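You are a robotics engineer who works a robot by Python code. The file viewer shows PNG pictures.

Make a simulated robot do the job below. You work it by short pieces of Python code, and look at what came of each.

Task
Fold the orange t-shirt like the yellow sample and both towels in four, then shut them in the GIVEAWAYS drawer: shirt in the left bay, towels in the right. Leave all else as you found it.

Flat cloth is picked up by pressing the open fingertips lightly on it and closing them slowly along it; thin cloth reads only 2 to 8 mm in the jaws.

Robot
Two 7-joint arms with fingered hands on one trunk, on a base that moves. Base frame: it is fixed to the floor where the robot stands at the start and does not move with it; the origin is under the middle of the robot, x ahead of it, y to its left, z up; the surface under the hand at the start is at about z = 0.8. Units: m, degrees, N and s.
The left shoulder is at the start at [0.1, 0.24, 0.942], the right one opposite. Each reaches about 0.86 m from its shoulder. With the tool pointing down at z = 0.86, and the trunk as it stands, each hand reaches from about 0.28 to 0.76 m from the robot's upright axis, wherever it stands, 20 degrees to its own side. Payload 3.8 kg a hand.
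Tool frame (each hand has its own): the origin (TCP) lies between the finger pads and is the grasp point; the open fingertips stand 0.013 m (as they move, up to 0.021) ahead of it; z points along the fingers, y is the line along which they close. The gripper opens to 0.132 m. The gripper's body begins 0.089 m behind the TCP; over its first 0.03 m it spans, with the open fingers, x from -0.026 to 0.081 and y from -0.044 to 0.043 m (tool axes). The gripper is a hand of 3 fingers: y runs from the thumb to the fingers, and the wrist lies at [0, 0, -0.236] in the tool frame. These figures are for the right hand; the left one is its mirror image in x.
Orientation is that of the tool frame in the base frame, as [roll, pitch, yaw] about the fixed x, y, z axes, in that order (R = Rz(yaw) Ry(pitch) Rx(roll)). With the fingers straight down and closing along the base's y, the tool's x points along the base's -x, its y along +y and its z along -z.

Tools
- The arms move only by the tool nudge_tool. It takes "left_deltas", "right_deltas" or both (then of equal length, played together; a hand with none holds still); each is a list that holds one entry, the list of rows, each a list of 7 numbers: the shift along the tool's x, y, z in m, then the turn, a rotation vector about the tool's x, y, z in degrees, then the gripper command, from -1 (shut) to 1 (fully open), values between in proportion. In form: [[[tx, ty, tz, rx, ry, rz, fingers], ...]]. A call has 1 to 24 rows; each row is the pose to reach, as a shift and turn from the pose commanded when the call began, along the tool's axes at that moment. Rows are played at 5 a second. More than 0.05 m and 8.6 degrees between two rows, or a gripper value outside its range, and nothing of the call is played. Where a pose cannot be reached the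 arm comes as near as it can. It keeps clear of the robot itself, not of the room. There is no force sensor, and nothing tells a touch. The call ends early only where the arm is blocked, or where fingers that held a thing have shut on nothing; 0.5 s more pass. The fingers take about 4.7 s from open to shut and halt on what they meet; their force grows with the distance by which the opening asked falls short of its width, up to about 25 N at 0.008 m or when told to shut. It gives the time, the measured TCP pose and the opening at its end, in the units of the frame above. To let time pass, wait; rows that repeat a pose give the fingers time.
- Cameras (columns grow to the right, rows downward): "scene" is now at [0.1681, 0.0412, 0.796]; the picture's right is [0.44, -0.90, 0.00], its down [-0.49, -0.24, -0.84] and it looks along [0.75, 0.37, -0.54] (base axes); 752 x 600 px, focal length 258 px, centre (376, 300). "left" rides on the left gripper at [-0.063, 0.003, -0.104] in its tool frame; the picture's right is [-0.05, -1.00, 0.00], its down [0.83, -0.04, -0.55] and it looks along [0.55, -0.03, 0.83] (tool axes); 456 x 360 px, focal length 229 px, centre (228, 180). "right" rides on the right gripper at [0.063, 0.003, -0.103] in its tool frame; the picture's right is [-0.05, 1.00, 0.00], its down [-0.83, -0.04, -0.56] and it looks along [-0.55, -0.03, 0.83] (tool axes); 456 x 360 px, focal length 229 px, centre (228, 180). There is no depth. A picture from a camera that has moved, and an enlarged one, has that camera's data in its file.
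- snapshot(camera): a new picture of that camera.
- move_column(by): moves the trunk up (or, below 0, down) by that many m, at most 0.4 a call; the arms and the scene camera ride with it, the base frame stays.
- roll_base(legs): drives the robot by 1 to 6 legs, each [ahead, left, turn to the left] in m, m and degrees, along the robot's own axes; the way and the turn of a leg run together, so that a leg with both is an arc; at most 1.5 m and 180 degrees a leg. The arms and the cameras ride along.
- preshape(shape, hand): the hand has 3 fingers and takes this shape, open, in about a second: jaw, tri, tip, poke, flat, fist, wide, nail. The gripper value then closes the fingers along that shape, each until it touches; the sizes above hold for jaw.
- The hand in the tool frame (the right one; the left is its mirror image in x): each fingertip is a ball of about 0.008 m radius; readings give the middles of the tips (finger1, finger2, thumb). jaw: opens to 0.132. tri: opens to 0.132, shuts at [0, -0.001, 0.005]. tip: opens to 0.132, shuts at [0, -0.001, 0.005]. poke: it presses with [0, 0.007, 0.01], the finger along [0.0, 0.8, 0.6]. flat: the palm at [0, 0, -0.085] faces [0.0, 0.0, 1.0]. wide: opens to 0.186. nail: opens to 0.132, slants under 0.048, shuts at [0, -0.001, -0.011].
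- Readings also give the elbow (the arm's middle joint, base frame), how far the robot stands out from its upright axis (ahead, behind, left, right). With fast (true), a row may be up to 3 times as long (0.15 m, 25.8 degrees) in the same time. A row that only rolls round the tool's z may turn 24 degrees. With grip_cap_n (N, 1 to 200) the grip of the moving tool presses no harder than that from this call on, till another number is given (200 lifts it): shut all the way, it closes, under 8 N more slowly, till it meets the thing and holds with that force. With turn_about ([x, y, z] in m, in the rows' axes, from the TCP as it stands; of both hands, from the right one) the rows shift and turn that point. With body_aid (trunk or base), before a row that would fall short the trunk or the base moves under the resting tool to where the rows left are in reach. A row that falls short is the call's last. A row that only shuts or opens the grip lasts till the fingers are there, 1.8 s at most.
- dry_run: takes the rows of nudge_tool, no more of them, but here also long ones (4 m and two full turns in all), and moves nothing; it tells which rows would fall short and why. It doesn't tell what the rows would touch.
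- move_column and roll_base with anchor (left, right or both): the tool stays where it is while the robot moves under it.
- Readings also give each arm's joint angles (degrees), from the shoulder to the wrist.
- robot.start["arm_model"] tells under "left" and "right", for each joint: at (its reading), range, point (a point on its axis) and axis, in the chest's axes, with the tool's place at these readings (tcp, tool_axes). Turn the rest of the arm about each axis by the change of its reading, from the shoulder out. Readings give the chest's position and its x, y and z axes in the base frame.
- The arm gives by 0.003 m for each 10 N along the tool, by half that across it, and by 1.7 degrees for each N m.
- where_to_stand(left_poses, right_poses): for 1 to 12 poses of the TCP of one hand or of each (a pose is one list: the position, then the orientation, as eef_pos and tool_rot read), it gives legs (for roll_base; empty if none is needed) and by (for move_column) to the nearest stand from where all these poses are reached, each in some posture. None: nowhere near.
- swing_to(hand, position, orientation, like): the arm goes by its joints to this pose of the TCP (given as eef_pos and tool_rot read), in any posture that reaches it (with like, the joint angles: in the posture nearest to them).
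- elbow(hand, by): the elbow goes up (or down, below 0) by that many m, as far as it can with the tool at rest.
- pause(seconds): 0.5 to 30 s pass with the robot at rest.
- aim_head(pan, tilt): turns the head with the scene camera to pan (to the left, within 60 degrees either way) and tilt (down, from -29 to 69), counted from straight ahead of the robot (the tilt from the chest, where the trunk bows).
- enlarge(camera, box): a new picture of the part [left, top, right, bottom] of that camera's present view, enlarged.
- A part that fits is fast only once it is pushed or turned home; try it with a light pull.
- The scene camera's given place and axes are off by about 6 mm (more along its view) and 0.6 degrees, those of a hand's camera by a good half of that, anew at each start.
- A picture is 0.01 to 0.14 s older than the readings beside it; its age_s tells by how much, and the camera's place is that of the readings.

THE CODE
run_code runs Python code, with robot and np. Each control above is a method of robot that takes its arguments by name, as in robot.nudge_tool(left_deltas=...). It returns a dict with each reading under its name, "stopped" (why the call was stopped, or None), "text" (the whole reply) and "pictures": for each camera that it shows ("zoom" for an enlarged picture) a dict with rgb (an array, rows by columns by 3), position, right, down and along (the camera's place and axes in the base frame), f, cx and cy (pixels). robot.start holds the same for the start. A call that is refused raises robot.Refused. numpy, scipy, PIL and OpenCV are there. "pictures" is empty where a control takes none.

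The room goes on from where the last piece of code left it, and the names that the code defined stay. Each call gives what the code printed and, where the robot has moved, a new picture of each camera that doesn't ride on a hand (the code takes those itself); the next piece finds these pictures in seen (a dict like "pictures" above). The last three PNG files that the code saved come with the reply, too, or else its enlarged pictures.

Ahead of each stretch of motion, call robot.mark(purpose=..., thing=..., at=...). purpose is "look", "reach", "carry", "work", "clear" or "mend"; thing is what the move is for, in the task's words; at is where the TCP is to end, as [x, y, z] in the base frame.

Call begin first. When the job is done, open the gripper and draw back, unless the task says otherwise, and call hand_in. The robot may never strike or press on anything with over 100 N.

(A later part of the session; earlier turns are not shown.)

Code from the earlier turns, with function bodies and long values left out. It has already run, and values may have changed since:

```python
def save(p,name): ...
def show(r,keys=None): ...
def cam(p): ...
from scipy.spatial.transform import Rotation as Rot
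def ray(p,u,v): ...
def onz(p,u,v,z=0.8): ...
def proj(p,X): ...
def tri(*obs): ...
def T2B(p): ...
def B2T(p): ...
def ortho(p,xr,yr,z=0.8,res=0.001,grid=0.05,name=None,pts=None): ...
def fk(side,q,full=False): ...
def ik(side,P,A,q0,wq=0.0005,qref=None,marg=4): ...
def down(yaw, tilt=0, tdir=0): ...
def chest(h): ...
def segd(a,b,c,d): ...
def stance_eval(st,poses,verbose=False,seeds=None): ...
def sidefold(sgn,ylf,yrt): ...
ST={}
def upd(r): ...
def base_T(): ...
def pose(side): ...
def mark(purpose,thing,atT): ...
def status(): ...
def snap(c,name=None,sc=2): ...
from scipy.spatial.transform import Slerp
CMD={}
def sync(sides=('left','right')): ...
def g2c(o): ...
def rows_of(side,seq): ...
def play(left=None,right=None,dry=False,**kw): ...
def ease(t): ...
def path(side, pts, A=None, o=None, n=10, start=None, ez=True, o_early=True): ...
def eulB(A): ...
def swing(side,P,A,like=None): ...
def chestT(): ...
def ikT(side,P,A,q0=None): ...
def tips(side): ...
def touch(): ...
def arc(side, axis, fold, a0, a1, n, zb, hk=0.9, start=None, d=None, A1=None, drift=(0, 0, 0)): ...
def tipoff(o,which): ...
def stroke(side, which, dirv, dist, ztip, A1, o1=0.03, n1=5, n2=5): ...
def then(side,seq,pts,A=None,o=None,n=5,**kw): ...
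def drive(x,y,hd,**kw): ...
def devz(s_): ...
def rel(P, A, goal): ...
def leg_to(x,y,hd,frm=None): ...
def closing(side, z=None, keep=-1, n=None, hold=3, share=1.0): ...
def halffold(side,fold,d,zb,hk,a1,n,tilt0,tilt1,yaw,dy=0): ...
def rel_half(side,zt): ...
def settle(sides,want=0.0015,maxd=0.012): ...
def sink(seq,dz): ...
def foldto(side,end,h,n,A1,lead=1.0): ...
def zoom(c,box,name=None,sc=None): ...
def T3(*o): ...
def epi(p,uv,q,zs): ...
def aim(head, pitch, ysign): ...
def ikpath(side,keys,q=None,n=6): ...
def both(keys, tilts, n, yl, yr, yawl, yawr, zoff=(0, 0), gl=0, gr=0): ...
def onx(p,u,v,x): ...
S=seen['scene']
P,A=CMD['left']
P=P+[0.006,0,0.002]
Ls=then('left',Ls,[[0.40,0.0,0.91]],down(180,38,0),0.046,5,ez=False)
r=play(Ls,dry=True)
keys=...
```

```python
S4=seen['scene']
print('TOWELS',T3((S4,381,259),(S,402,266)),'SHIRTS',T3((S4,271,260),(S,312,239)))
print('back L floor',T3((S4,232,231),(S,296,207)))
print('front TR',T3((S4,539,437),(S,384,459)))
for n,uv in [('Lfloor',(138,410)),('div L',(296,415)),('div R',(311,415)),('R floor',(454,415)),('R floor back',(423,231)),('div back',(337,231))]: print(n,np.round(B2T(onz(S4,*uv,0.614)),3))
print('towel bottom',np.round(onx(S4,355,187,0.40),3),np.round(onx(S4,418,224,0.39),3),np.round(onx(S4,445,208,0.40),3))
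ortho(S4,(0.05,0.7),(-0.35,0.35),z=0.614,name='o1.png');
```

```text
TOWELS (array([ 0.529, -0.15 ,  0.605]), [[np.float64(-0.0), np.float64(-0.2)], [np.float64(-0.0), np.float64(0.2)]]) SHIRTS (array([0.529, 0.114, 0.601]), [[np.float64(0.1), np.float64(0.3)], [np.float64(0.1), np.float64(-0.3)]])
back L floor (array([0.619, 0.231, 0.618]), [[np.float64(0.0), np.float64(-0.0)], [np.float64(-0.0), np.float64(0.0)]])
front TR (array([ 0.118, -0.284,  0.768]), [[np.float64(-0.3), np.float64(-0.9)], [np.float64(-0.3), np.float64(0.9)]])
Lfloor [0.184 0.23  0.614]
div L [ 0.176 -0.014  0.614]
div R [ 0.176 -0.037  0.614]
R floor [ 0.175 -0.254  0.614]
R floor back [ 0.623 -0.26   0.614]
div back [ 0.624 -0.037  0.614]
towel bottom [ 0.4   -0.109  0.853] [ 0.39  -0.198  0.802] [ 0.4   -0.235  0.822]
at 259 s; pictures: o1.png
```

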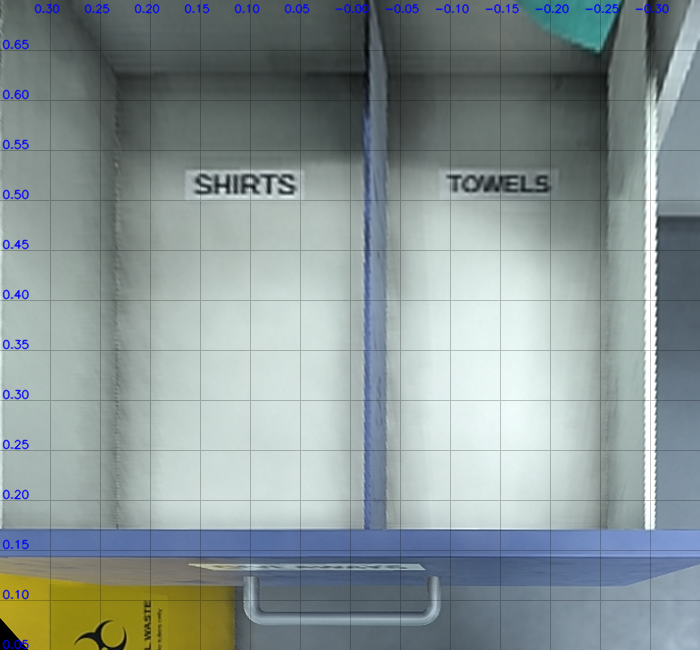

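```python
def one(side,keys,tilts,n,yaw,o=0):
    P0,A0=CMD[side]; K=np.array([P0]+list(keys),float)
    s=np.r_[0,np.cumsum(np.linalg.norm(np.diff(K,axis=0),axis=1))]; s/=s[-1]
    from scipy.interpolate import PchipInterpolator
    f=PchipInterpolator(s,K); sl=Slerp(s,Rot.from_matrix([A0]+[down(yaw,t,0) for t in tilts]))
    return [(f(min(1,ease(i/n))),sl(min(1,ease(i/n))).as_matrix(),o) for i in range(1,n+1)]
Rs=one('right',[[0.405,-0.145,0.93],[0.418,-0.142,0.835],[0.385,-0.142,0.79],[0.315,-0.142,0.725],[0.24,-0.142,0.645]],[18,22,22,15,6],24,180)
r=play(right=Rs,dry=True)
if 'short' not in r['text']:
    mark('carry','green towel into the right bay',[0.33,-0.142,0.635])
    play(right=Rs); touch(); R_=snap('right','right.png'); L=snap('left','left.png')
```

```text
every row is in reach
right fingertips at the last pose, as now bent (base frame): [[0.273, -0.044, 0.641], [0.264, -0.021, 0.641], [0.287, -0.024, 0.644]]
left cmd [0.3911 0.187  0.9099] dev mm [-0.2  1.1  0.1] rot [0. 0. 0.] open 0.046 tips [[-0.0116, 0.0307, 0.0047], [0.0116, 0.0313, 0.0049], [0.0004, -0.032, 0.005]]
right cmd [ 0.24  -0.142  0.645] dev mm [0.2 1.  0.2] rot [-0.1 -0.1 -0.2] open 0.0133 tips [[0.0116, 0.0102, 0.0034], [-0.0117, 0.0105, 0.0034], [-0.0009, -0.0106, 0.0017]]
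at 264 s; pictures: scene, right.png, left.png
```

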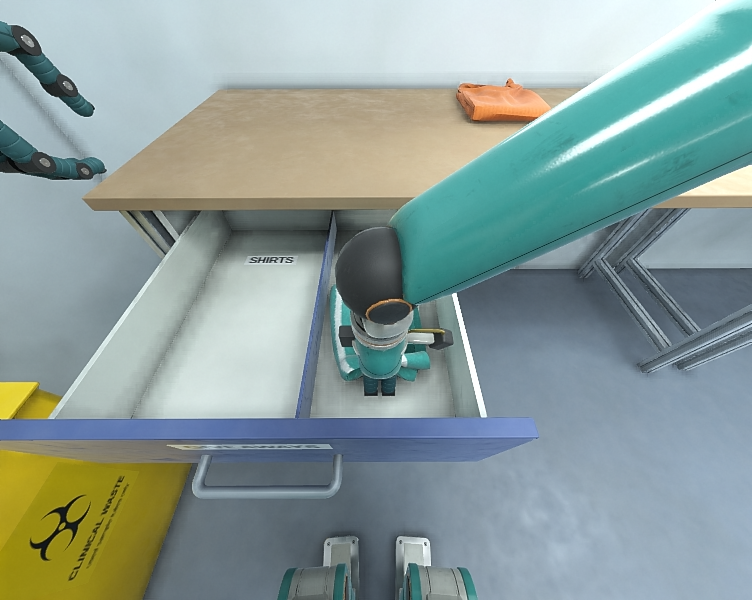

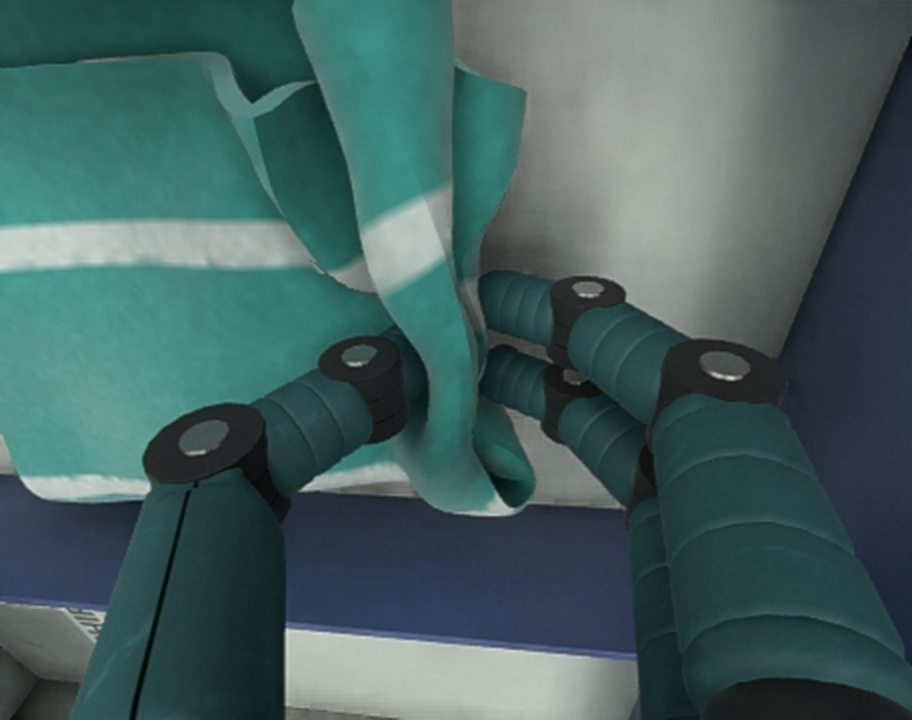

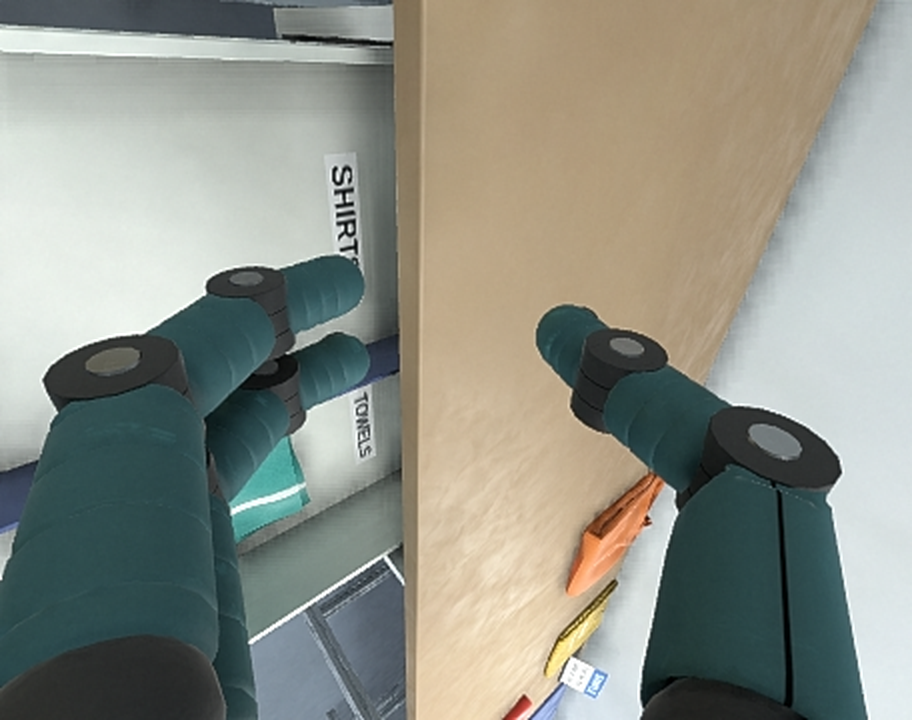

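```python
Rs=one('right',[[0.26,-0.144,0.632],[0.36,-0.15,0.630]],[8,20],10,180)
r=play(right=Rs,dry=True)
if 'short' not in r['text']:
    play(right=Rs); touch(); R_=snap('right','right.png'); zoom('left',[90,160,250,300],'z1.png')
```

```text
every row is in reach
right fingertips at the last pose, as now bent (base frame): [[0.387, 0.0, 0.622], [0.377, 0.022, 0.622], [0.399, 0.019, 0.631]]
left cmd [0.3911 0.187  0.9099] dev mm [-0.3  1.   0.1] rot [0. 0. 0.] open 0.046 tips [[-0.0116, 0.0307, 0.0047], [0.0116, 0.0313, 0.0049], [0.0004, -0.032, 0.005]]
right cmd [ 0.36 -0.15  0.63] dev mm [-0.1  0.6  0.7] rot [-0.1  0.2 -0.1] open 0.0133 tips [[0.0121, 0.0116, 0.0029], [-0.0117, 0.0105, 0.0034], [0.0004, -0.0111, 0.0027]]
at 266 s; pictures: scene, right.png, z1.png
```

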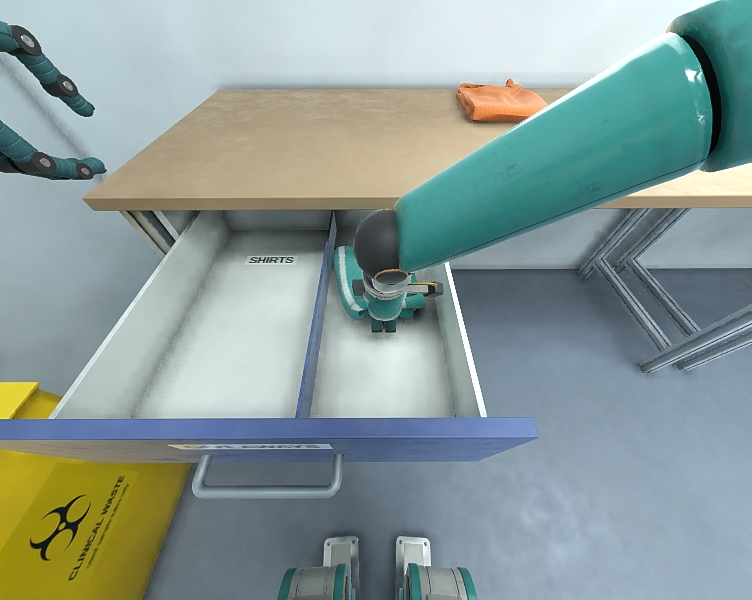

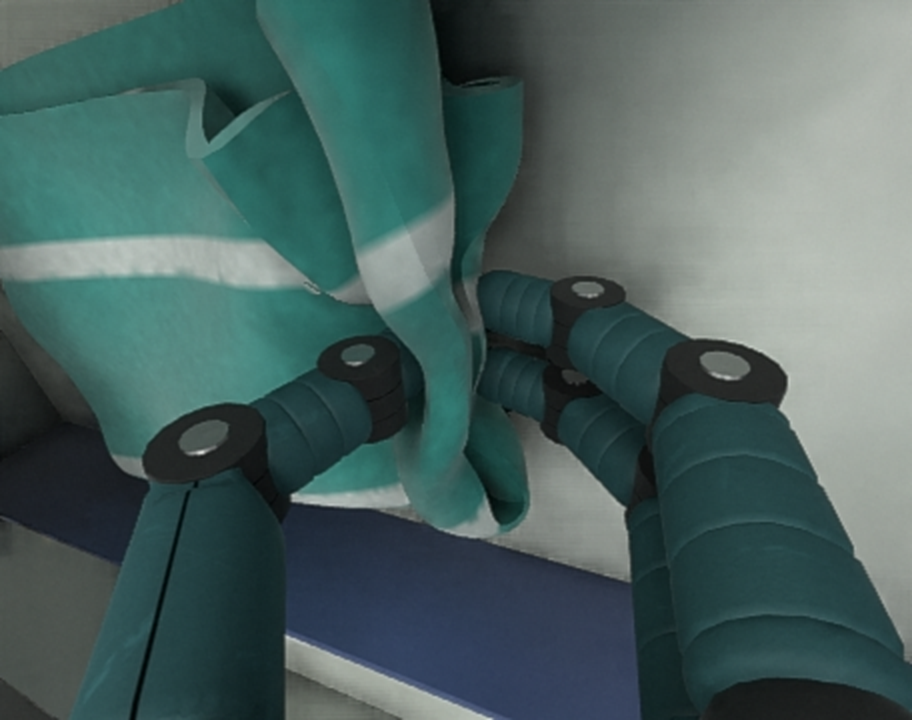

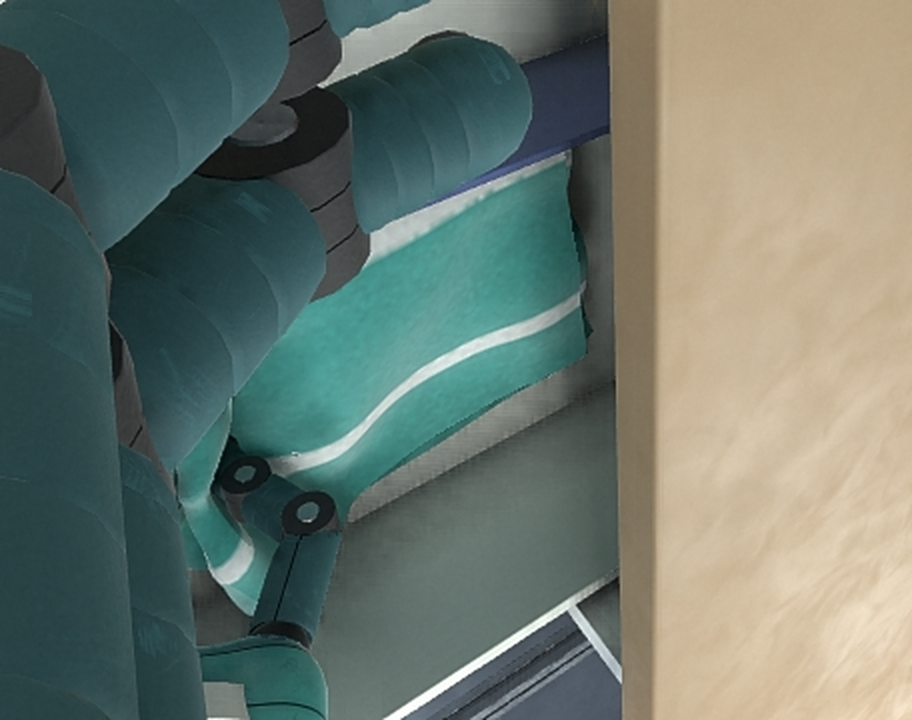

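```python
mark('clear','green towel',[0.33,-0.2,0.9])
Rs=stroke('right',-1,[-1,0,0],0.045,0.642,down(180,8,0),o1=0.044,n1=7,n2=5)
Rs=then('right',Rs,[Rs[-1][0]+[-0.005,0,0.06],[0.31,-0.17,0.80],[0.34,-0.26,0.90]],down(180,15,0),0.046,10)
r=play(right=Rs,dry=True)
if 'short' not in r['text']:
    play(right=Rs); status(); zoom('scene',[300,215,480,360],'z2.png'); R_=snap('right','right.png')
```

```text
every row is in reach
right fingertips at the last pose, as now bent (base frame): [[0.413, -0.109, 0.894], [0.404, -0.087, 0.893], [0.428, -0.089, 0.901]]
t 270.9 stopped None base [-0.12  -0.137 -0.3  ] chest z 1.1824
  left [0.3908 0.1879 0.9099] y [-0.79  0.01 -0.62] z [ 0.62 -0.01 -0.79] open 0.046 q [23.0, 27.4, 6.2, 118.7, -155.7, 95.5, 13.0]
  right [ 0.3397 -0.2597  0.9004] y [-0.97  0.   -0.26] z [ 0.26  0.   -0.97] open 0.0441 q [99.6, 53.2, -99.5, 113.1, 75.9, -62.8, -94.9]
at 271 s; pictures: scene, z2.png, right.png
```

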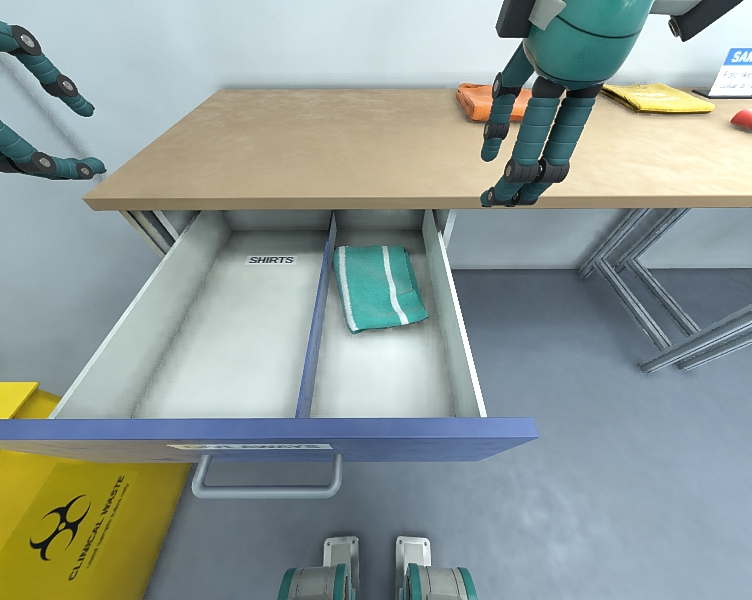

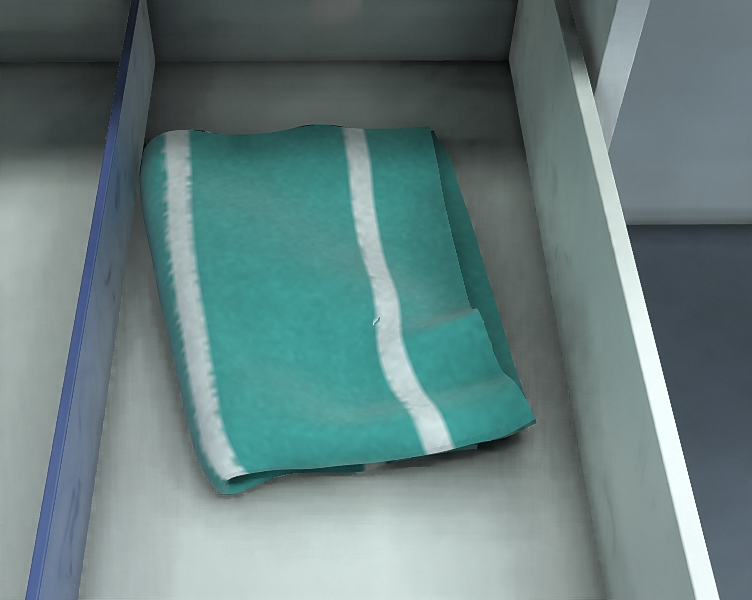

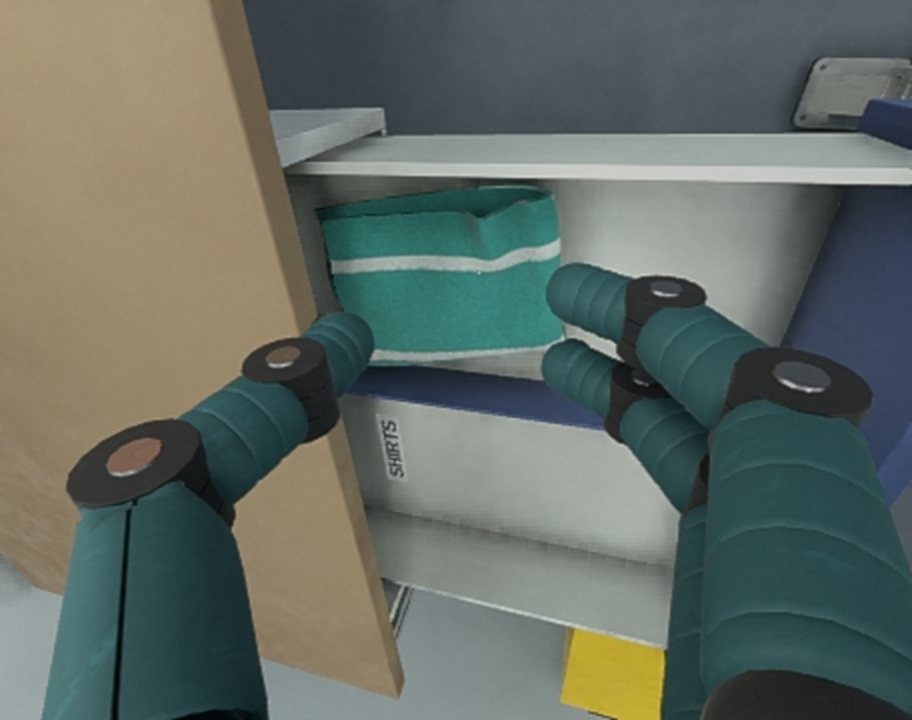

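```python
mark('reach','pink towel',[0.66,-1.08,0.90])
l1=leg_to(-0.11,-0.60,0); l2=leg_to(0.19,-0.96,0,frm=(-0.11,-0.60,0))
upd(robot.roll_base(legs=[l1,l2])); sync(); status()
S=snap('scene'); R_=snap('right','right.png'); ortho(S,(0.5,0.9),(-1.25,-0.85),z=0.81,res=0.0007,name='o1.png');
```

```text
t 278.9 stopped None base [ 0.203 -0.954  0.2  ] chest z 1.1824
  left [ 0.7093 -0.6266  0.9104] y [-0.79  0.   -0.62] z [ 0.62 -0.   -0.79] open 0.046 q [23.0, 27.4, 6.1, 118.7, -155.7, 95.6, 13.0]
  right [ 0.662  -1.0745  0.9001] y [-0.97 -0.01 -0.26] z [ 0.26  0.   -0.97] open 0.0441 q [99.6, 53.1, -99.5, 113.0, 75.9, -62.9, -94.9]
at 279 s; pictures: scene, right.png, o1.png
```

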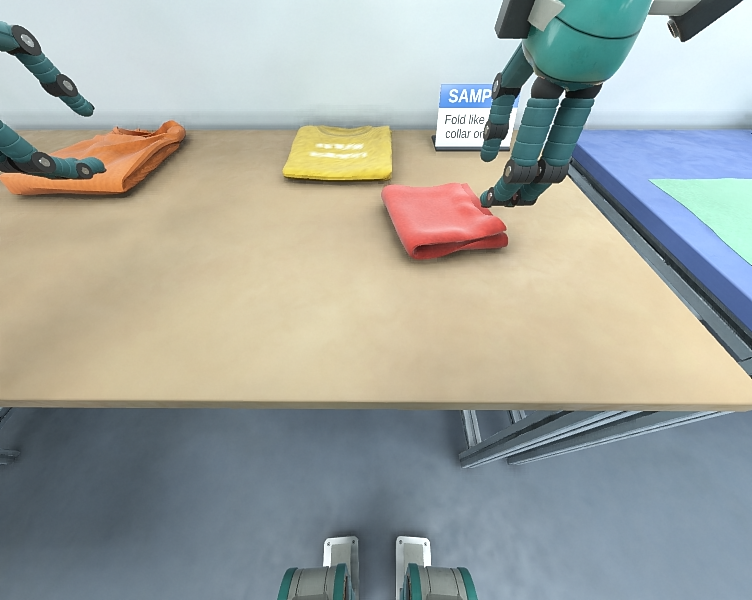

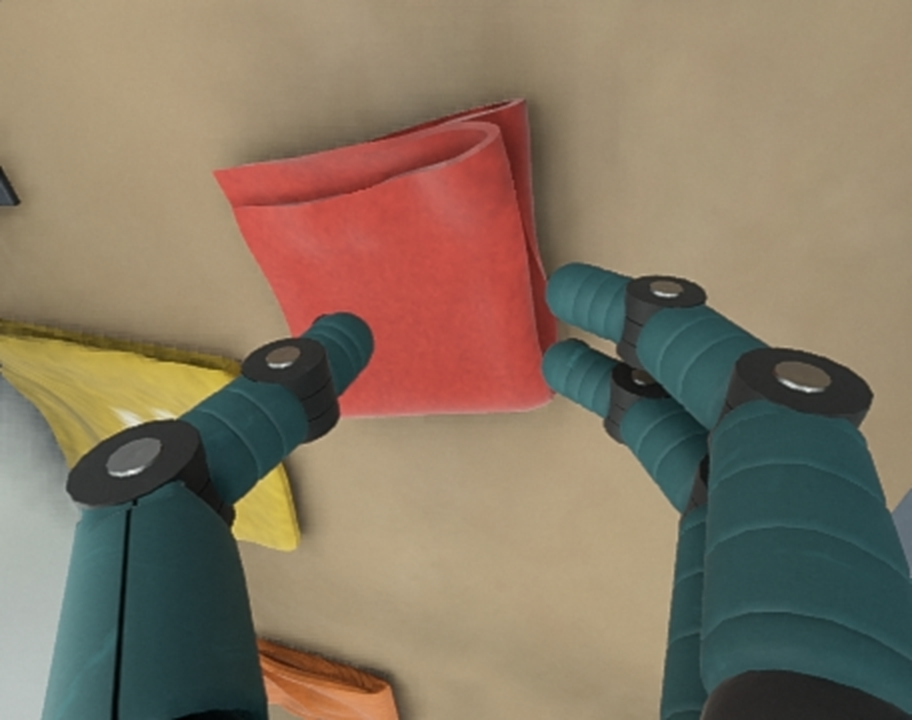

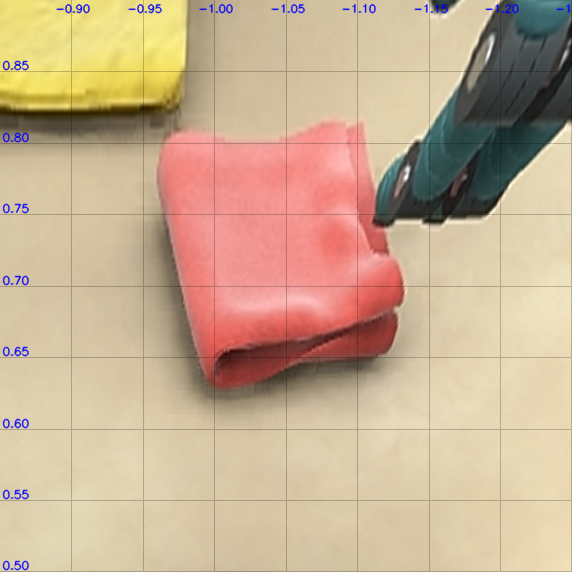

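```python
pts=[B2T(onz(R_,uv[0]/2,uv[1]/2,z)) for uv,z in [((526,100),0.808),((540,255),0.806),((556,345),0.808),((552,400),0.815)]]; print(np.round(pts,4))
e=pts[1].copy(); u=np.array([np.cos(np.radians(11)),np.sin(np.radians(11)),0]); v=np.array([-u[1],u[0],0])
e=e+v*(-1.05-e[1])/v[1]; g=e+u*0.018; print(e,g)
Rs=path('right',[[g[0],g[1],0.86],[g[0],g[1],0.8155]],down(191,10,11),0.046,8)
r=play(right=Rs,dry=True)
if 'short' not in r['text']:
    play(right=Rs); touch(); zc=settle(('right',),want=0.002); R_=snap('right','right.png')
```

```text
[[ 0.6584 -1.1228  0.808 ]
 [ 0.6502 -1.0637  0.806 ]
 [ 0.6399 -1.02    0.808 ]
 [ 0.6392 -0.9919  0.815 ]]
[ 0.64755937 -1.05        0.806     ] [ 0.66522866 -1.04656544  0.806     ]
every row is in reach
right fingertips at the last pose, as now bent (base frame): [[1.026, -0.699, 0.805], [1.012, -0.68, 0.804], [1.068, -0.654, 0.817]]
left cmd [ 0.7093 -0.6266  0.9104] dev mm [ 0.1 -0.5  0.2] rot [0. 0. 0.] open 0.046 tips [[-0.0116, 0.0307, 0.0047], [0.0116, 0.0313, 0.0049], [0.0004, -0.032, 0.005]]
right cmd [ 0.6652 -1.0466  0.8155] dev mm [0.7 0.4 1.8] rot [0.3 0.1 0.1] open 0.0441 tips [[0.0124, 0.0294, 0.0055], [-0.0127, 0.0297, 0.0055], [-0.0004, -0.0325, 0.0034]]
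at 281 s; pictures: scene, right.png
```

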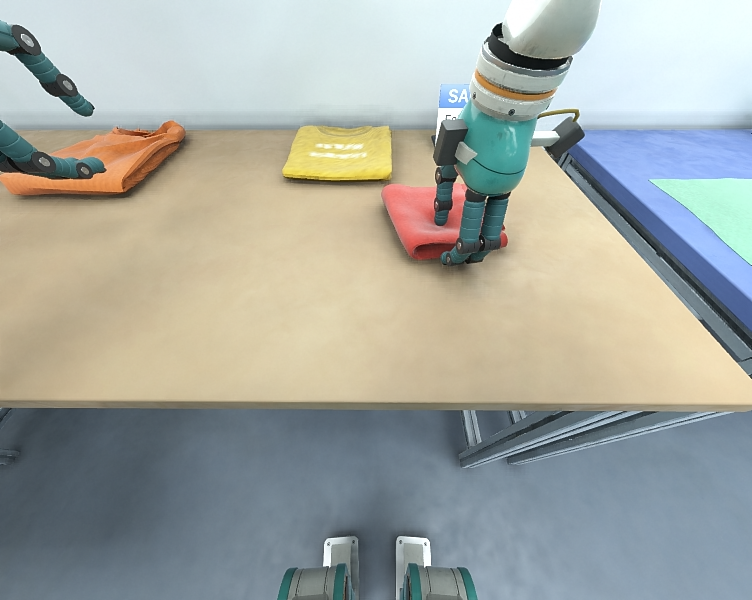

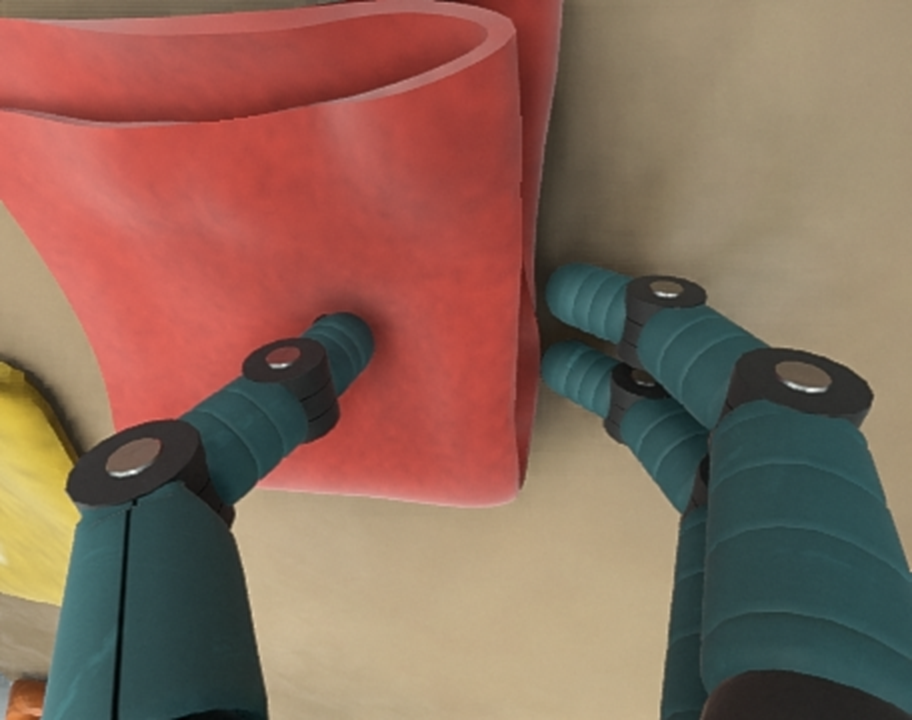

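```python
play(right=closing('right',zc['right'])); touch(); R0=snap('right','z1.png')
if ST['right_opening']>0.008:
    mark('carry','pink towel',[0.62,-0.98,0.97])
    P=CMD['right'][0]
    play(right=path('right',[P+[0.01,0,0.05],P+[0.01,0.005,0.115],[0.62,-0.98,0.97]],down(180,10,0),0,11)); touch(); R_=snap('right','right.png')
```

```text
left cmd [ 0.7093 -0.6266  0.9104] dev mm [-0.3 -0.5 -0.6] rot [0. 0. 0.] open 0.046 tips [[-0.0116, 0.0307, 0.0047], [0.0116, 0.0313, 0.0049], [0.0004, -0.032, 0.005]]
right cmd [ 0.6855 -1.0426  0.8117] dev mm [-0.5  0.3  3.3] rot [ 0.4 -0.   0.1] open 0.0183 tips [[0.0116, 0.0123, 0.0037], [-0.0121, 0.0139, 0.0038], [-0.0007, -0.0118, 0.0017]]
left cmd [ 0.7093 -0.6266  0.9104] dev mm [ 0.3 -0.5 -0.4] rot [0. 0. 0.] open 0.046 tips [[-0.0116, 0.0307, 0.0047], [0.0116, 0.0313, 0.0049], [0.0004, -0.032, 0.005]]
right cmd [ 0.62 -0.98  0.97] dev mm [ 0.2 -0.  -0.1] rot [-0.  0.  0.] open 0.0148 tips [[0.0117, 0.0117, 0.0044], [-0.0121, 0.0129, 0.0036], [0.0, -0.0119, 0.0012]]
at 287 s; pictures: scene, z1.png, right.png
```

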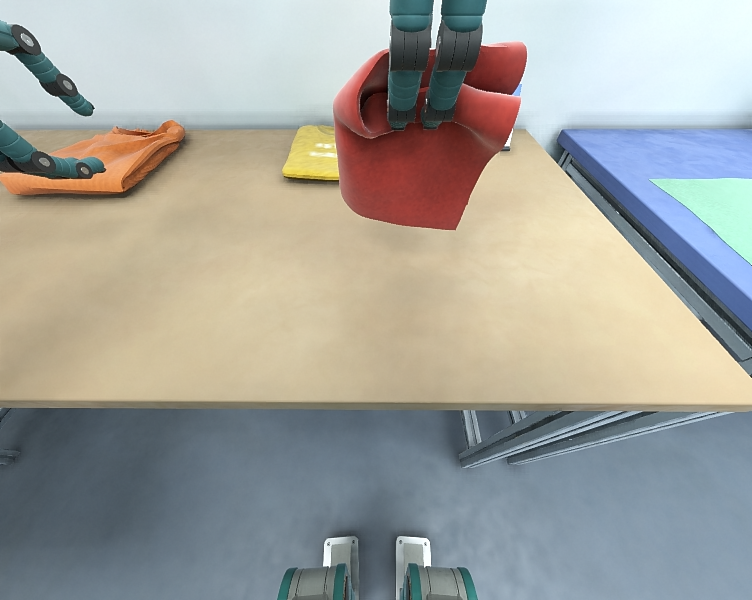

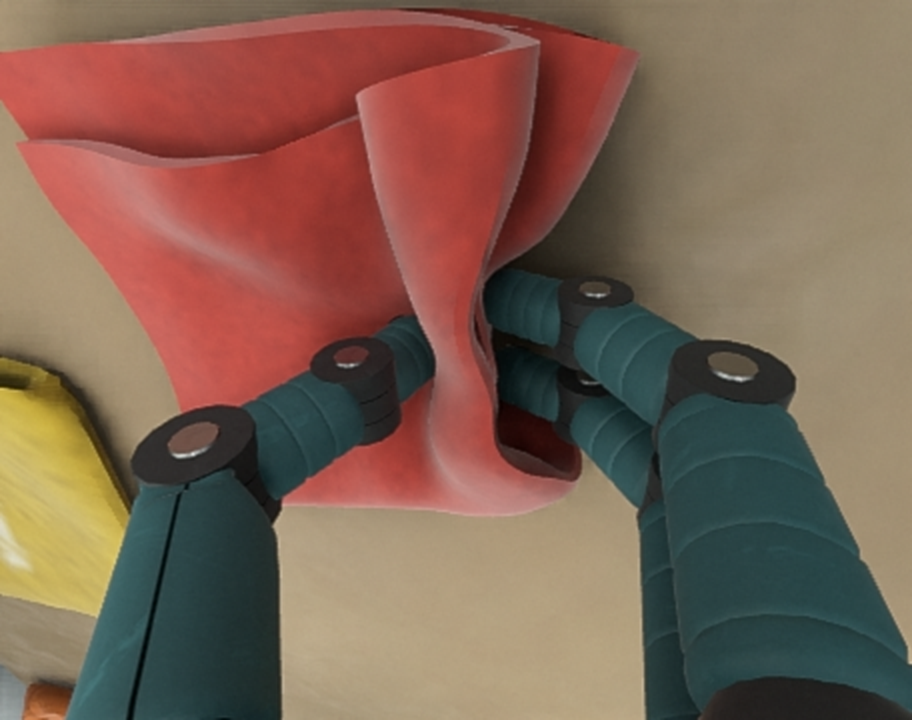

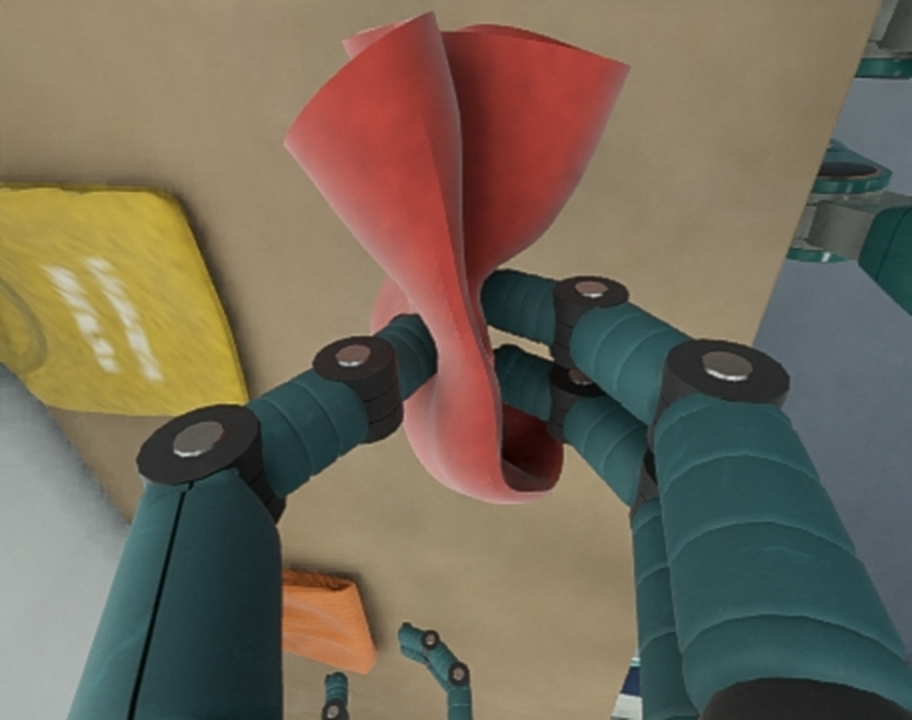

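```python
mark('carry','pink towel',[0.29,-0.15,0.97])
l1=leg_to(-0.13,-0.62,0); l2=leg_to(-0.135,-0.13,0,frm=(-0.13,-0.62,0))
upd(robot.roll_base(legs=[l1,l2])); sync(); status()
S=snap('scene'); R_=snap('right','right.png'); ortho(S,(0.05,0.7),(-0.35,0.35),z=0.614,name='o1.png');
```

```text
t 295.5 stopped None base [-0.127 -0.12  -0.1  ] chest z 1.1824
  left [0.379  0.1985 0.9102] y [-0.79  0.01 -0.62] z [ 0.62 -0.01 -0.79] open 0.046 q [23.0, 27.4, 6.2, 118.8, -155.7, 95.6, 13.0]
  right [ 0.2861 -0.1535  0.9698] y [-0.99  0.01 -0.17] z [ 0.17 -0.   -0.99] open 0.0148 q [109.5, 42.1, -93.2, 110.1, 91.8, -70.8, -89.7]
at 297 s; pictures: scene, right.png, o1.png
```

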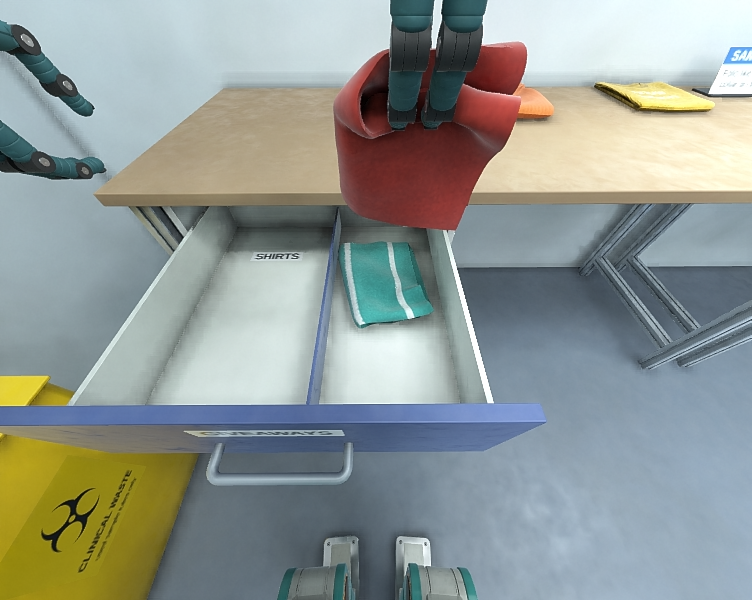

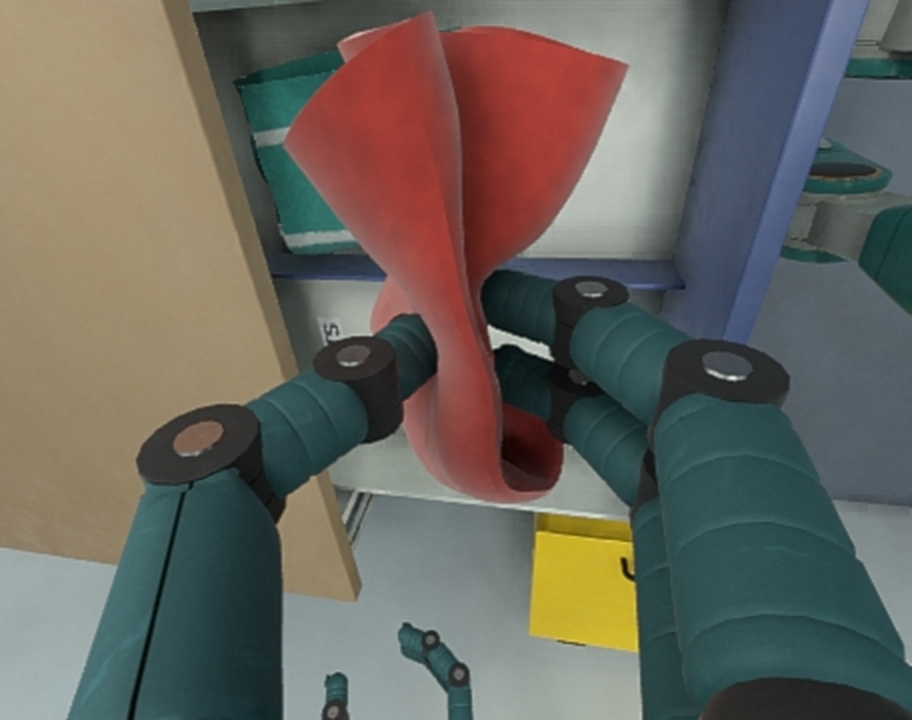

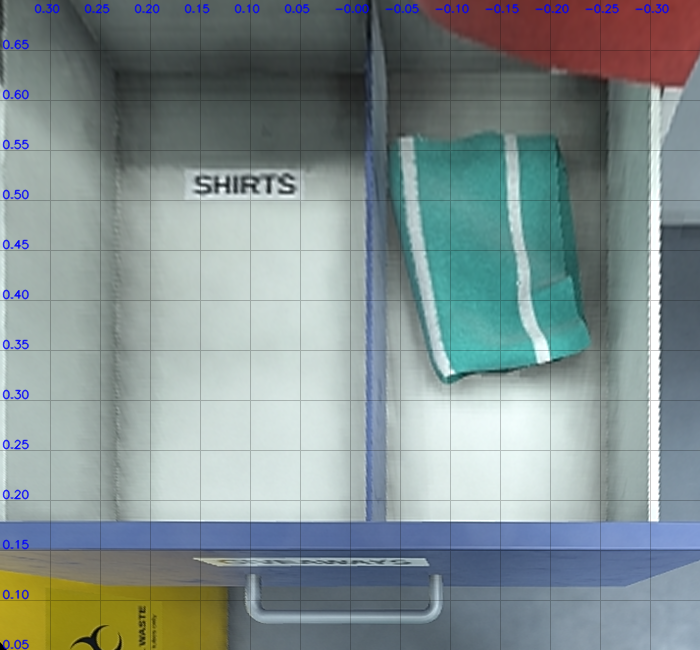

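```python
Rs=one('right',[[0.295,-0.142,0.80],[0.295,-0.14,0.722],[0.265,-0.14,0.685],[0.217,-0.14,0.630]],[10,10,6,-3],18,180)
r=play(right=Rs,dry=True)
if 'short' not in r['text']:
    mark('carry','pink towel into the right bay',[0.217,-0.14,0.63])
    play(right=Rs); touch(); R_=snap('right','right.png')
```

```text
every row is in reach
right fingertips at the last pose, as now bent (base frame): [[0.25, -0.053, 0.627], [0.239, -0.031, 0.627], [0.266, -0.032, 0.627]]
left cmd [0.379  0.1985 0.9102] dev mm [ 0.   1.  -0.2] rot [0. 0. 0.] open 0.046 tips [[-0.0116, 0.0307, 0.0047], [0.0116, 0.0313, 0.0049], [0.0004, -0.032, 0.005]]
right cmd [ 0.217 -0.14   0.63 ] dev mm [0.8 0.7 0.6] rot [ 0.2 -0.3 -0. ] open 0.0144 tips [[0.0122, 0.0123, 0.0048], [-0.0116, 0.0134, 0.0049], [0.0, -0.0106, 0.0004]]
at 301 s; pictures: scene, right.png
```

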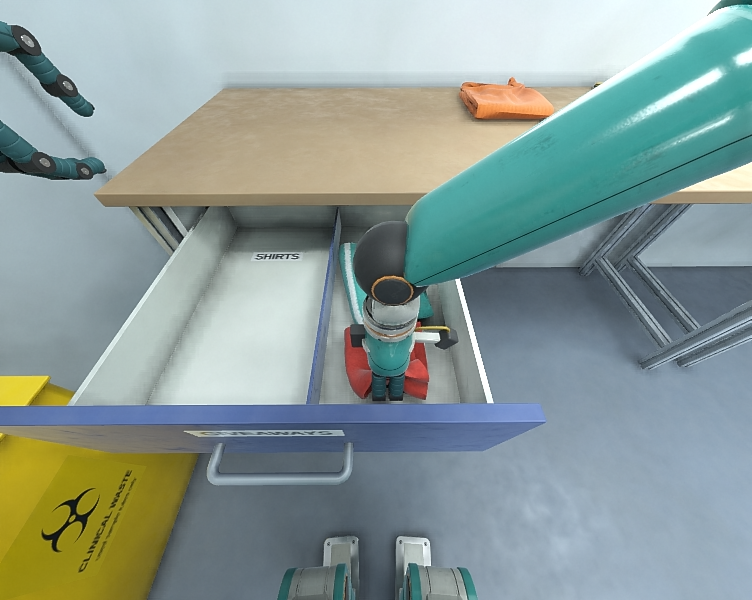

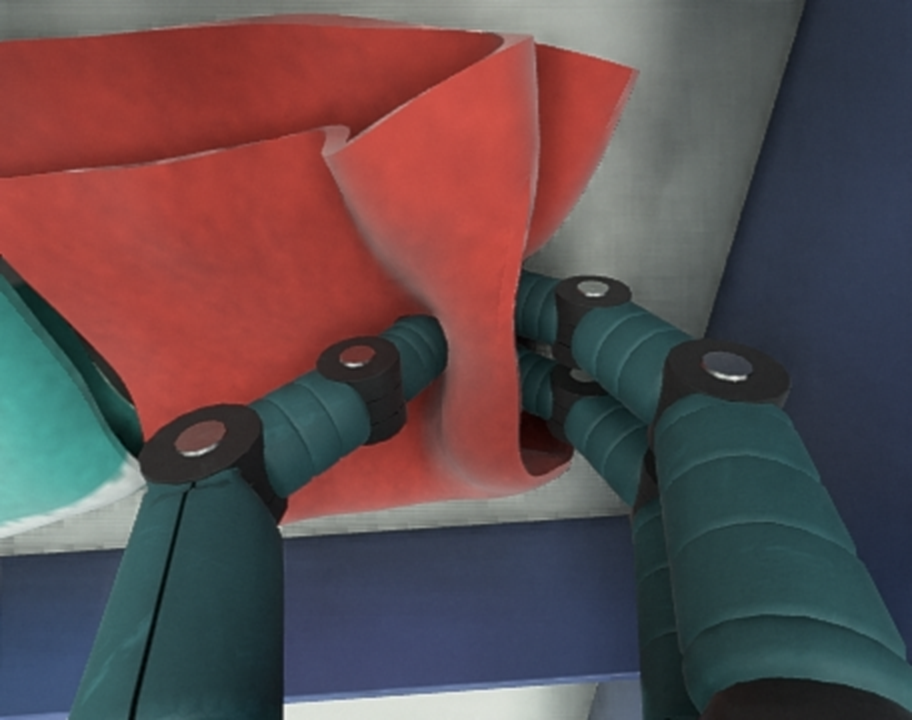

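```python
P,A=pose('right')
def intool(p,u,v,x):
    o,d=ray(p,u,v); o=A.T@(B2T(o)-P); d=A.T@B2T(d); return np.round(o+d*(x-o[0])/d[0],3)
print('knuckles',intool(R_,593/2,289/2,0.022),intool(R_,727/2,367/2,0.023),intool(R_,356/2,356/2,0.01),intool(R_,200/2,437/2,0.011))
P=CMD['right'][0]
mark('clear','pink towel',[0.3,-0.2,0.92])
Rs=path('right',[P+[-0.008,0,0.004]],down(180,-12,0),0.038,6,o_early=False,ez=False); Rs=[(p,a,max(o,0.016)) for p,a,o in Rs]; Rs+=[Rs[-1]]
Rs=then('right',Rs,[P+[-0.009,0,0.06]],n=5)
Rs=then('right',Rs,[[0.24,-0.15,0.80],[0.36,-0.24,0.91]],down(180,15,0),0.05,10)
r=play(right=Rs,dry=True)
if 'short' not in r['text']:
    play(right=Rs); status(); zoom('scene',[290,230,500,410],'z2.png'); R_=snap('right','right.png')
```

```text
knuckles [ 0.022  0.028 -0.018] [ 0.023  0.04  -0.048] [ 0.01  -0.022 -0.02 ] [ 0.011 -0.045 -0.045]
every row is in reach
right fingertips at the last pose, as now bent (base frame): [[0.422, -0.083, 0.902], [0.412, -0.061, 0.902], [0.437, -0.063, 0.912]]
t 305.5 stopped None base [-0.127 -0.12  -0.1  ] chest z 1.1827
  left [0.3791 0.1993 0.9099] y [-0.79  0.01 -0.62] z [ 0.62 -0.01 -0.79] open 0.046 q [22.9, 27.4, 6.1, 118.6, -155.7, 95.5, 12.9]
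  right [ 0.3601 -0.2396  0.91  ] y [-0.97 -0.   -0.26] z [ 0.26  0.   -0.97] open 0.0491 q [100.8, 50.3, -99.2, 105.2, 80.4, -62.2, -101.0]
at 305 s; pictures: scene, z2.png, right.png
```

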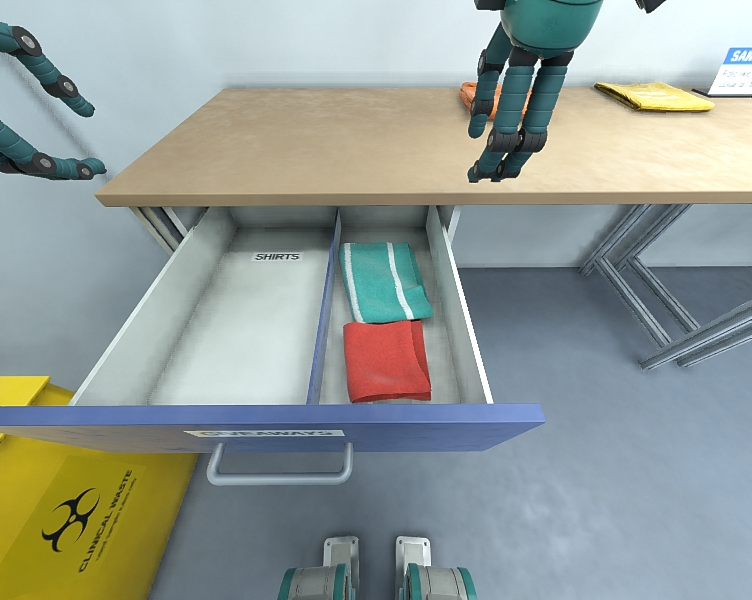

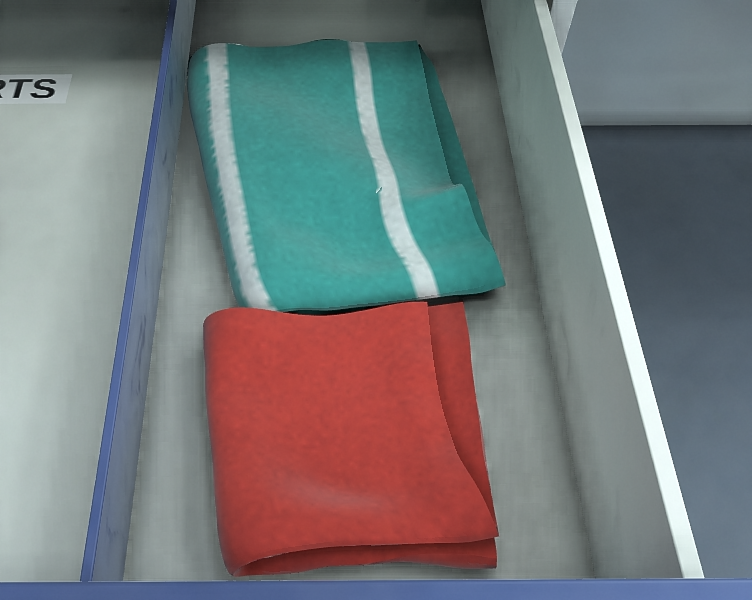

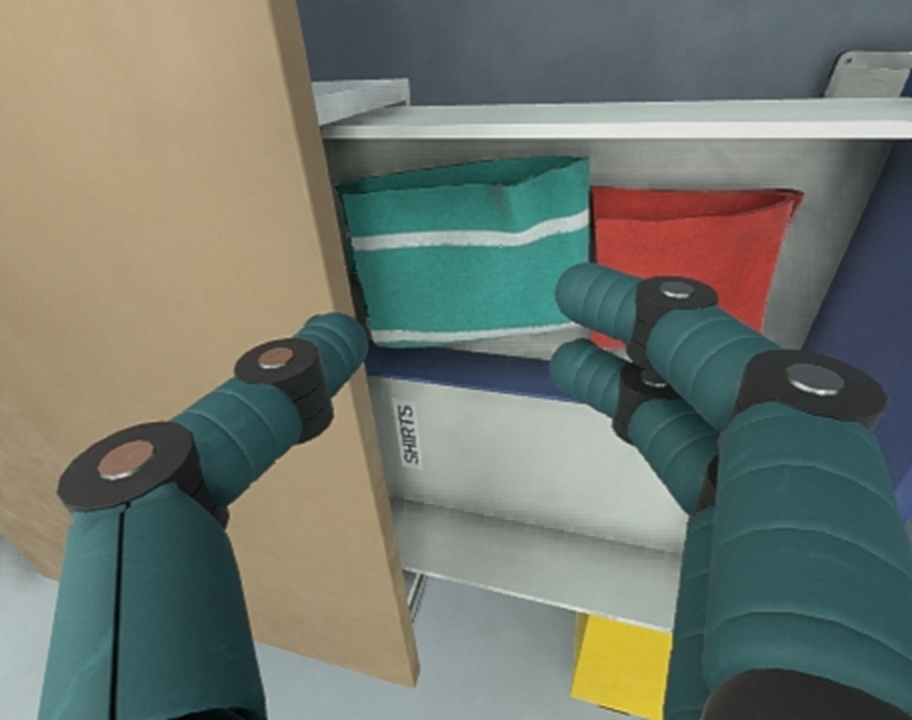

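```python
S=snap('scene')
def ony(p,u,v,y):
    o,d=ray(p,u,v); o=B2T(o); d=B2T(d); return o+d*(y-o[1])/d[1]
print('left wall top',np.round(ony(S,77,404,0.232),3),np.round(ony(S,69,404,0.244),3),np.round(ony(S,212,207,0.232),3))
print('tri',T3((S,70,404),(S4,52,417)))
mark('reach','orange t-shirt, folded',[0.74,-0.46,0.91])
l1=leg_to(-0.125,-0.60,0); l2=leg_to(0.225,-0.595,0,frm=(-0.125,-0.60,0))
upd(robot.roll_base(legs=[l1])); upd(robot.roll_base(legs=[leg_to(0.235,-0.595,0)])); sync(); status()
S=snap('scene'); ortho(S,(0.65,1.1),(-0.7,-0.25),z=0.812,res=0.0007,name='o1.png'); L=snap('left','left.png')
```

```text
left wall top [0.153 0.232 0.712] [0.154 0.244 0.71 ] [0.569 0.232 0.711]
tri (array([0.143, 0.203, 0.743]), [[np.float64(0.9), np.float64(0.5)], [np.float64(-0.9), np.float64(-0.6)]])
t 312.6 stopped None base [ 0.234 -0.598 -0.5  ] chest z 1.1828
  left [ 0.7407 -0.2758  0.9097] y [-0.79  0.01 -0.62] z [ 0.62 -0.01 -0.79] open 0.046 q [22.9, 27.4, 6.1, 118.6, -155.7, 95.5, 12.9]
  right [ 0.722  -0.7145  0.9098] y [-0.97 -0.   -0.26] z [ 0.26  0.   -0.97] open 0.0491 q [100.8, 50.3, -99.2, 105.2, 80.4, -62.2, -100.9]
at 313 s; pictures: scene, o1.png, left.png
```

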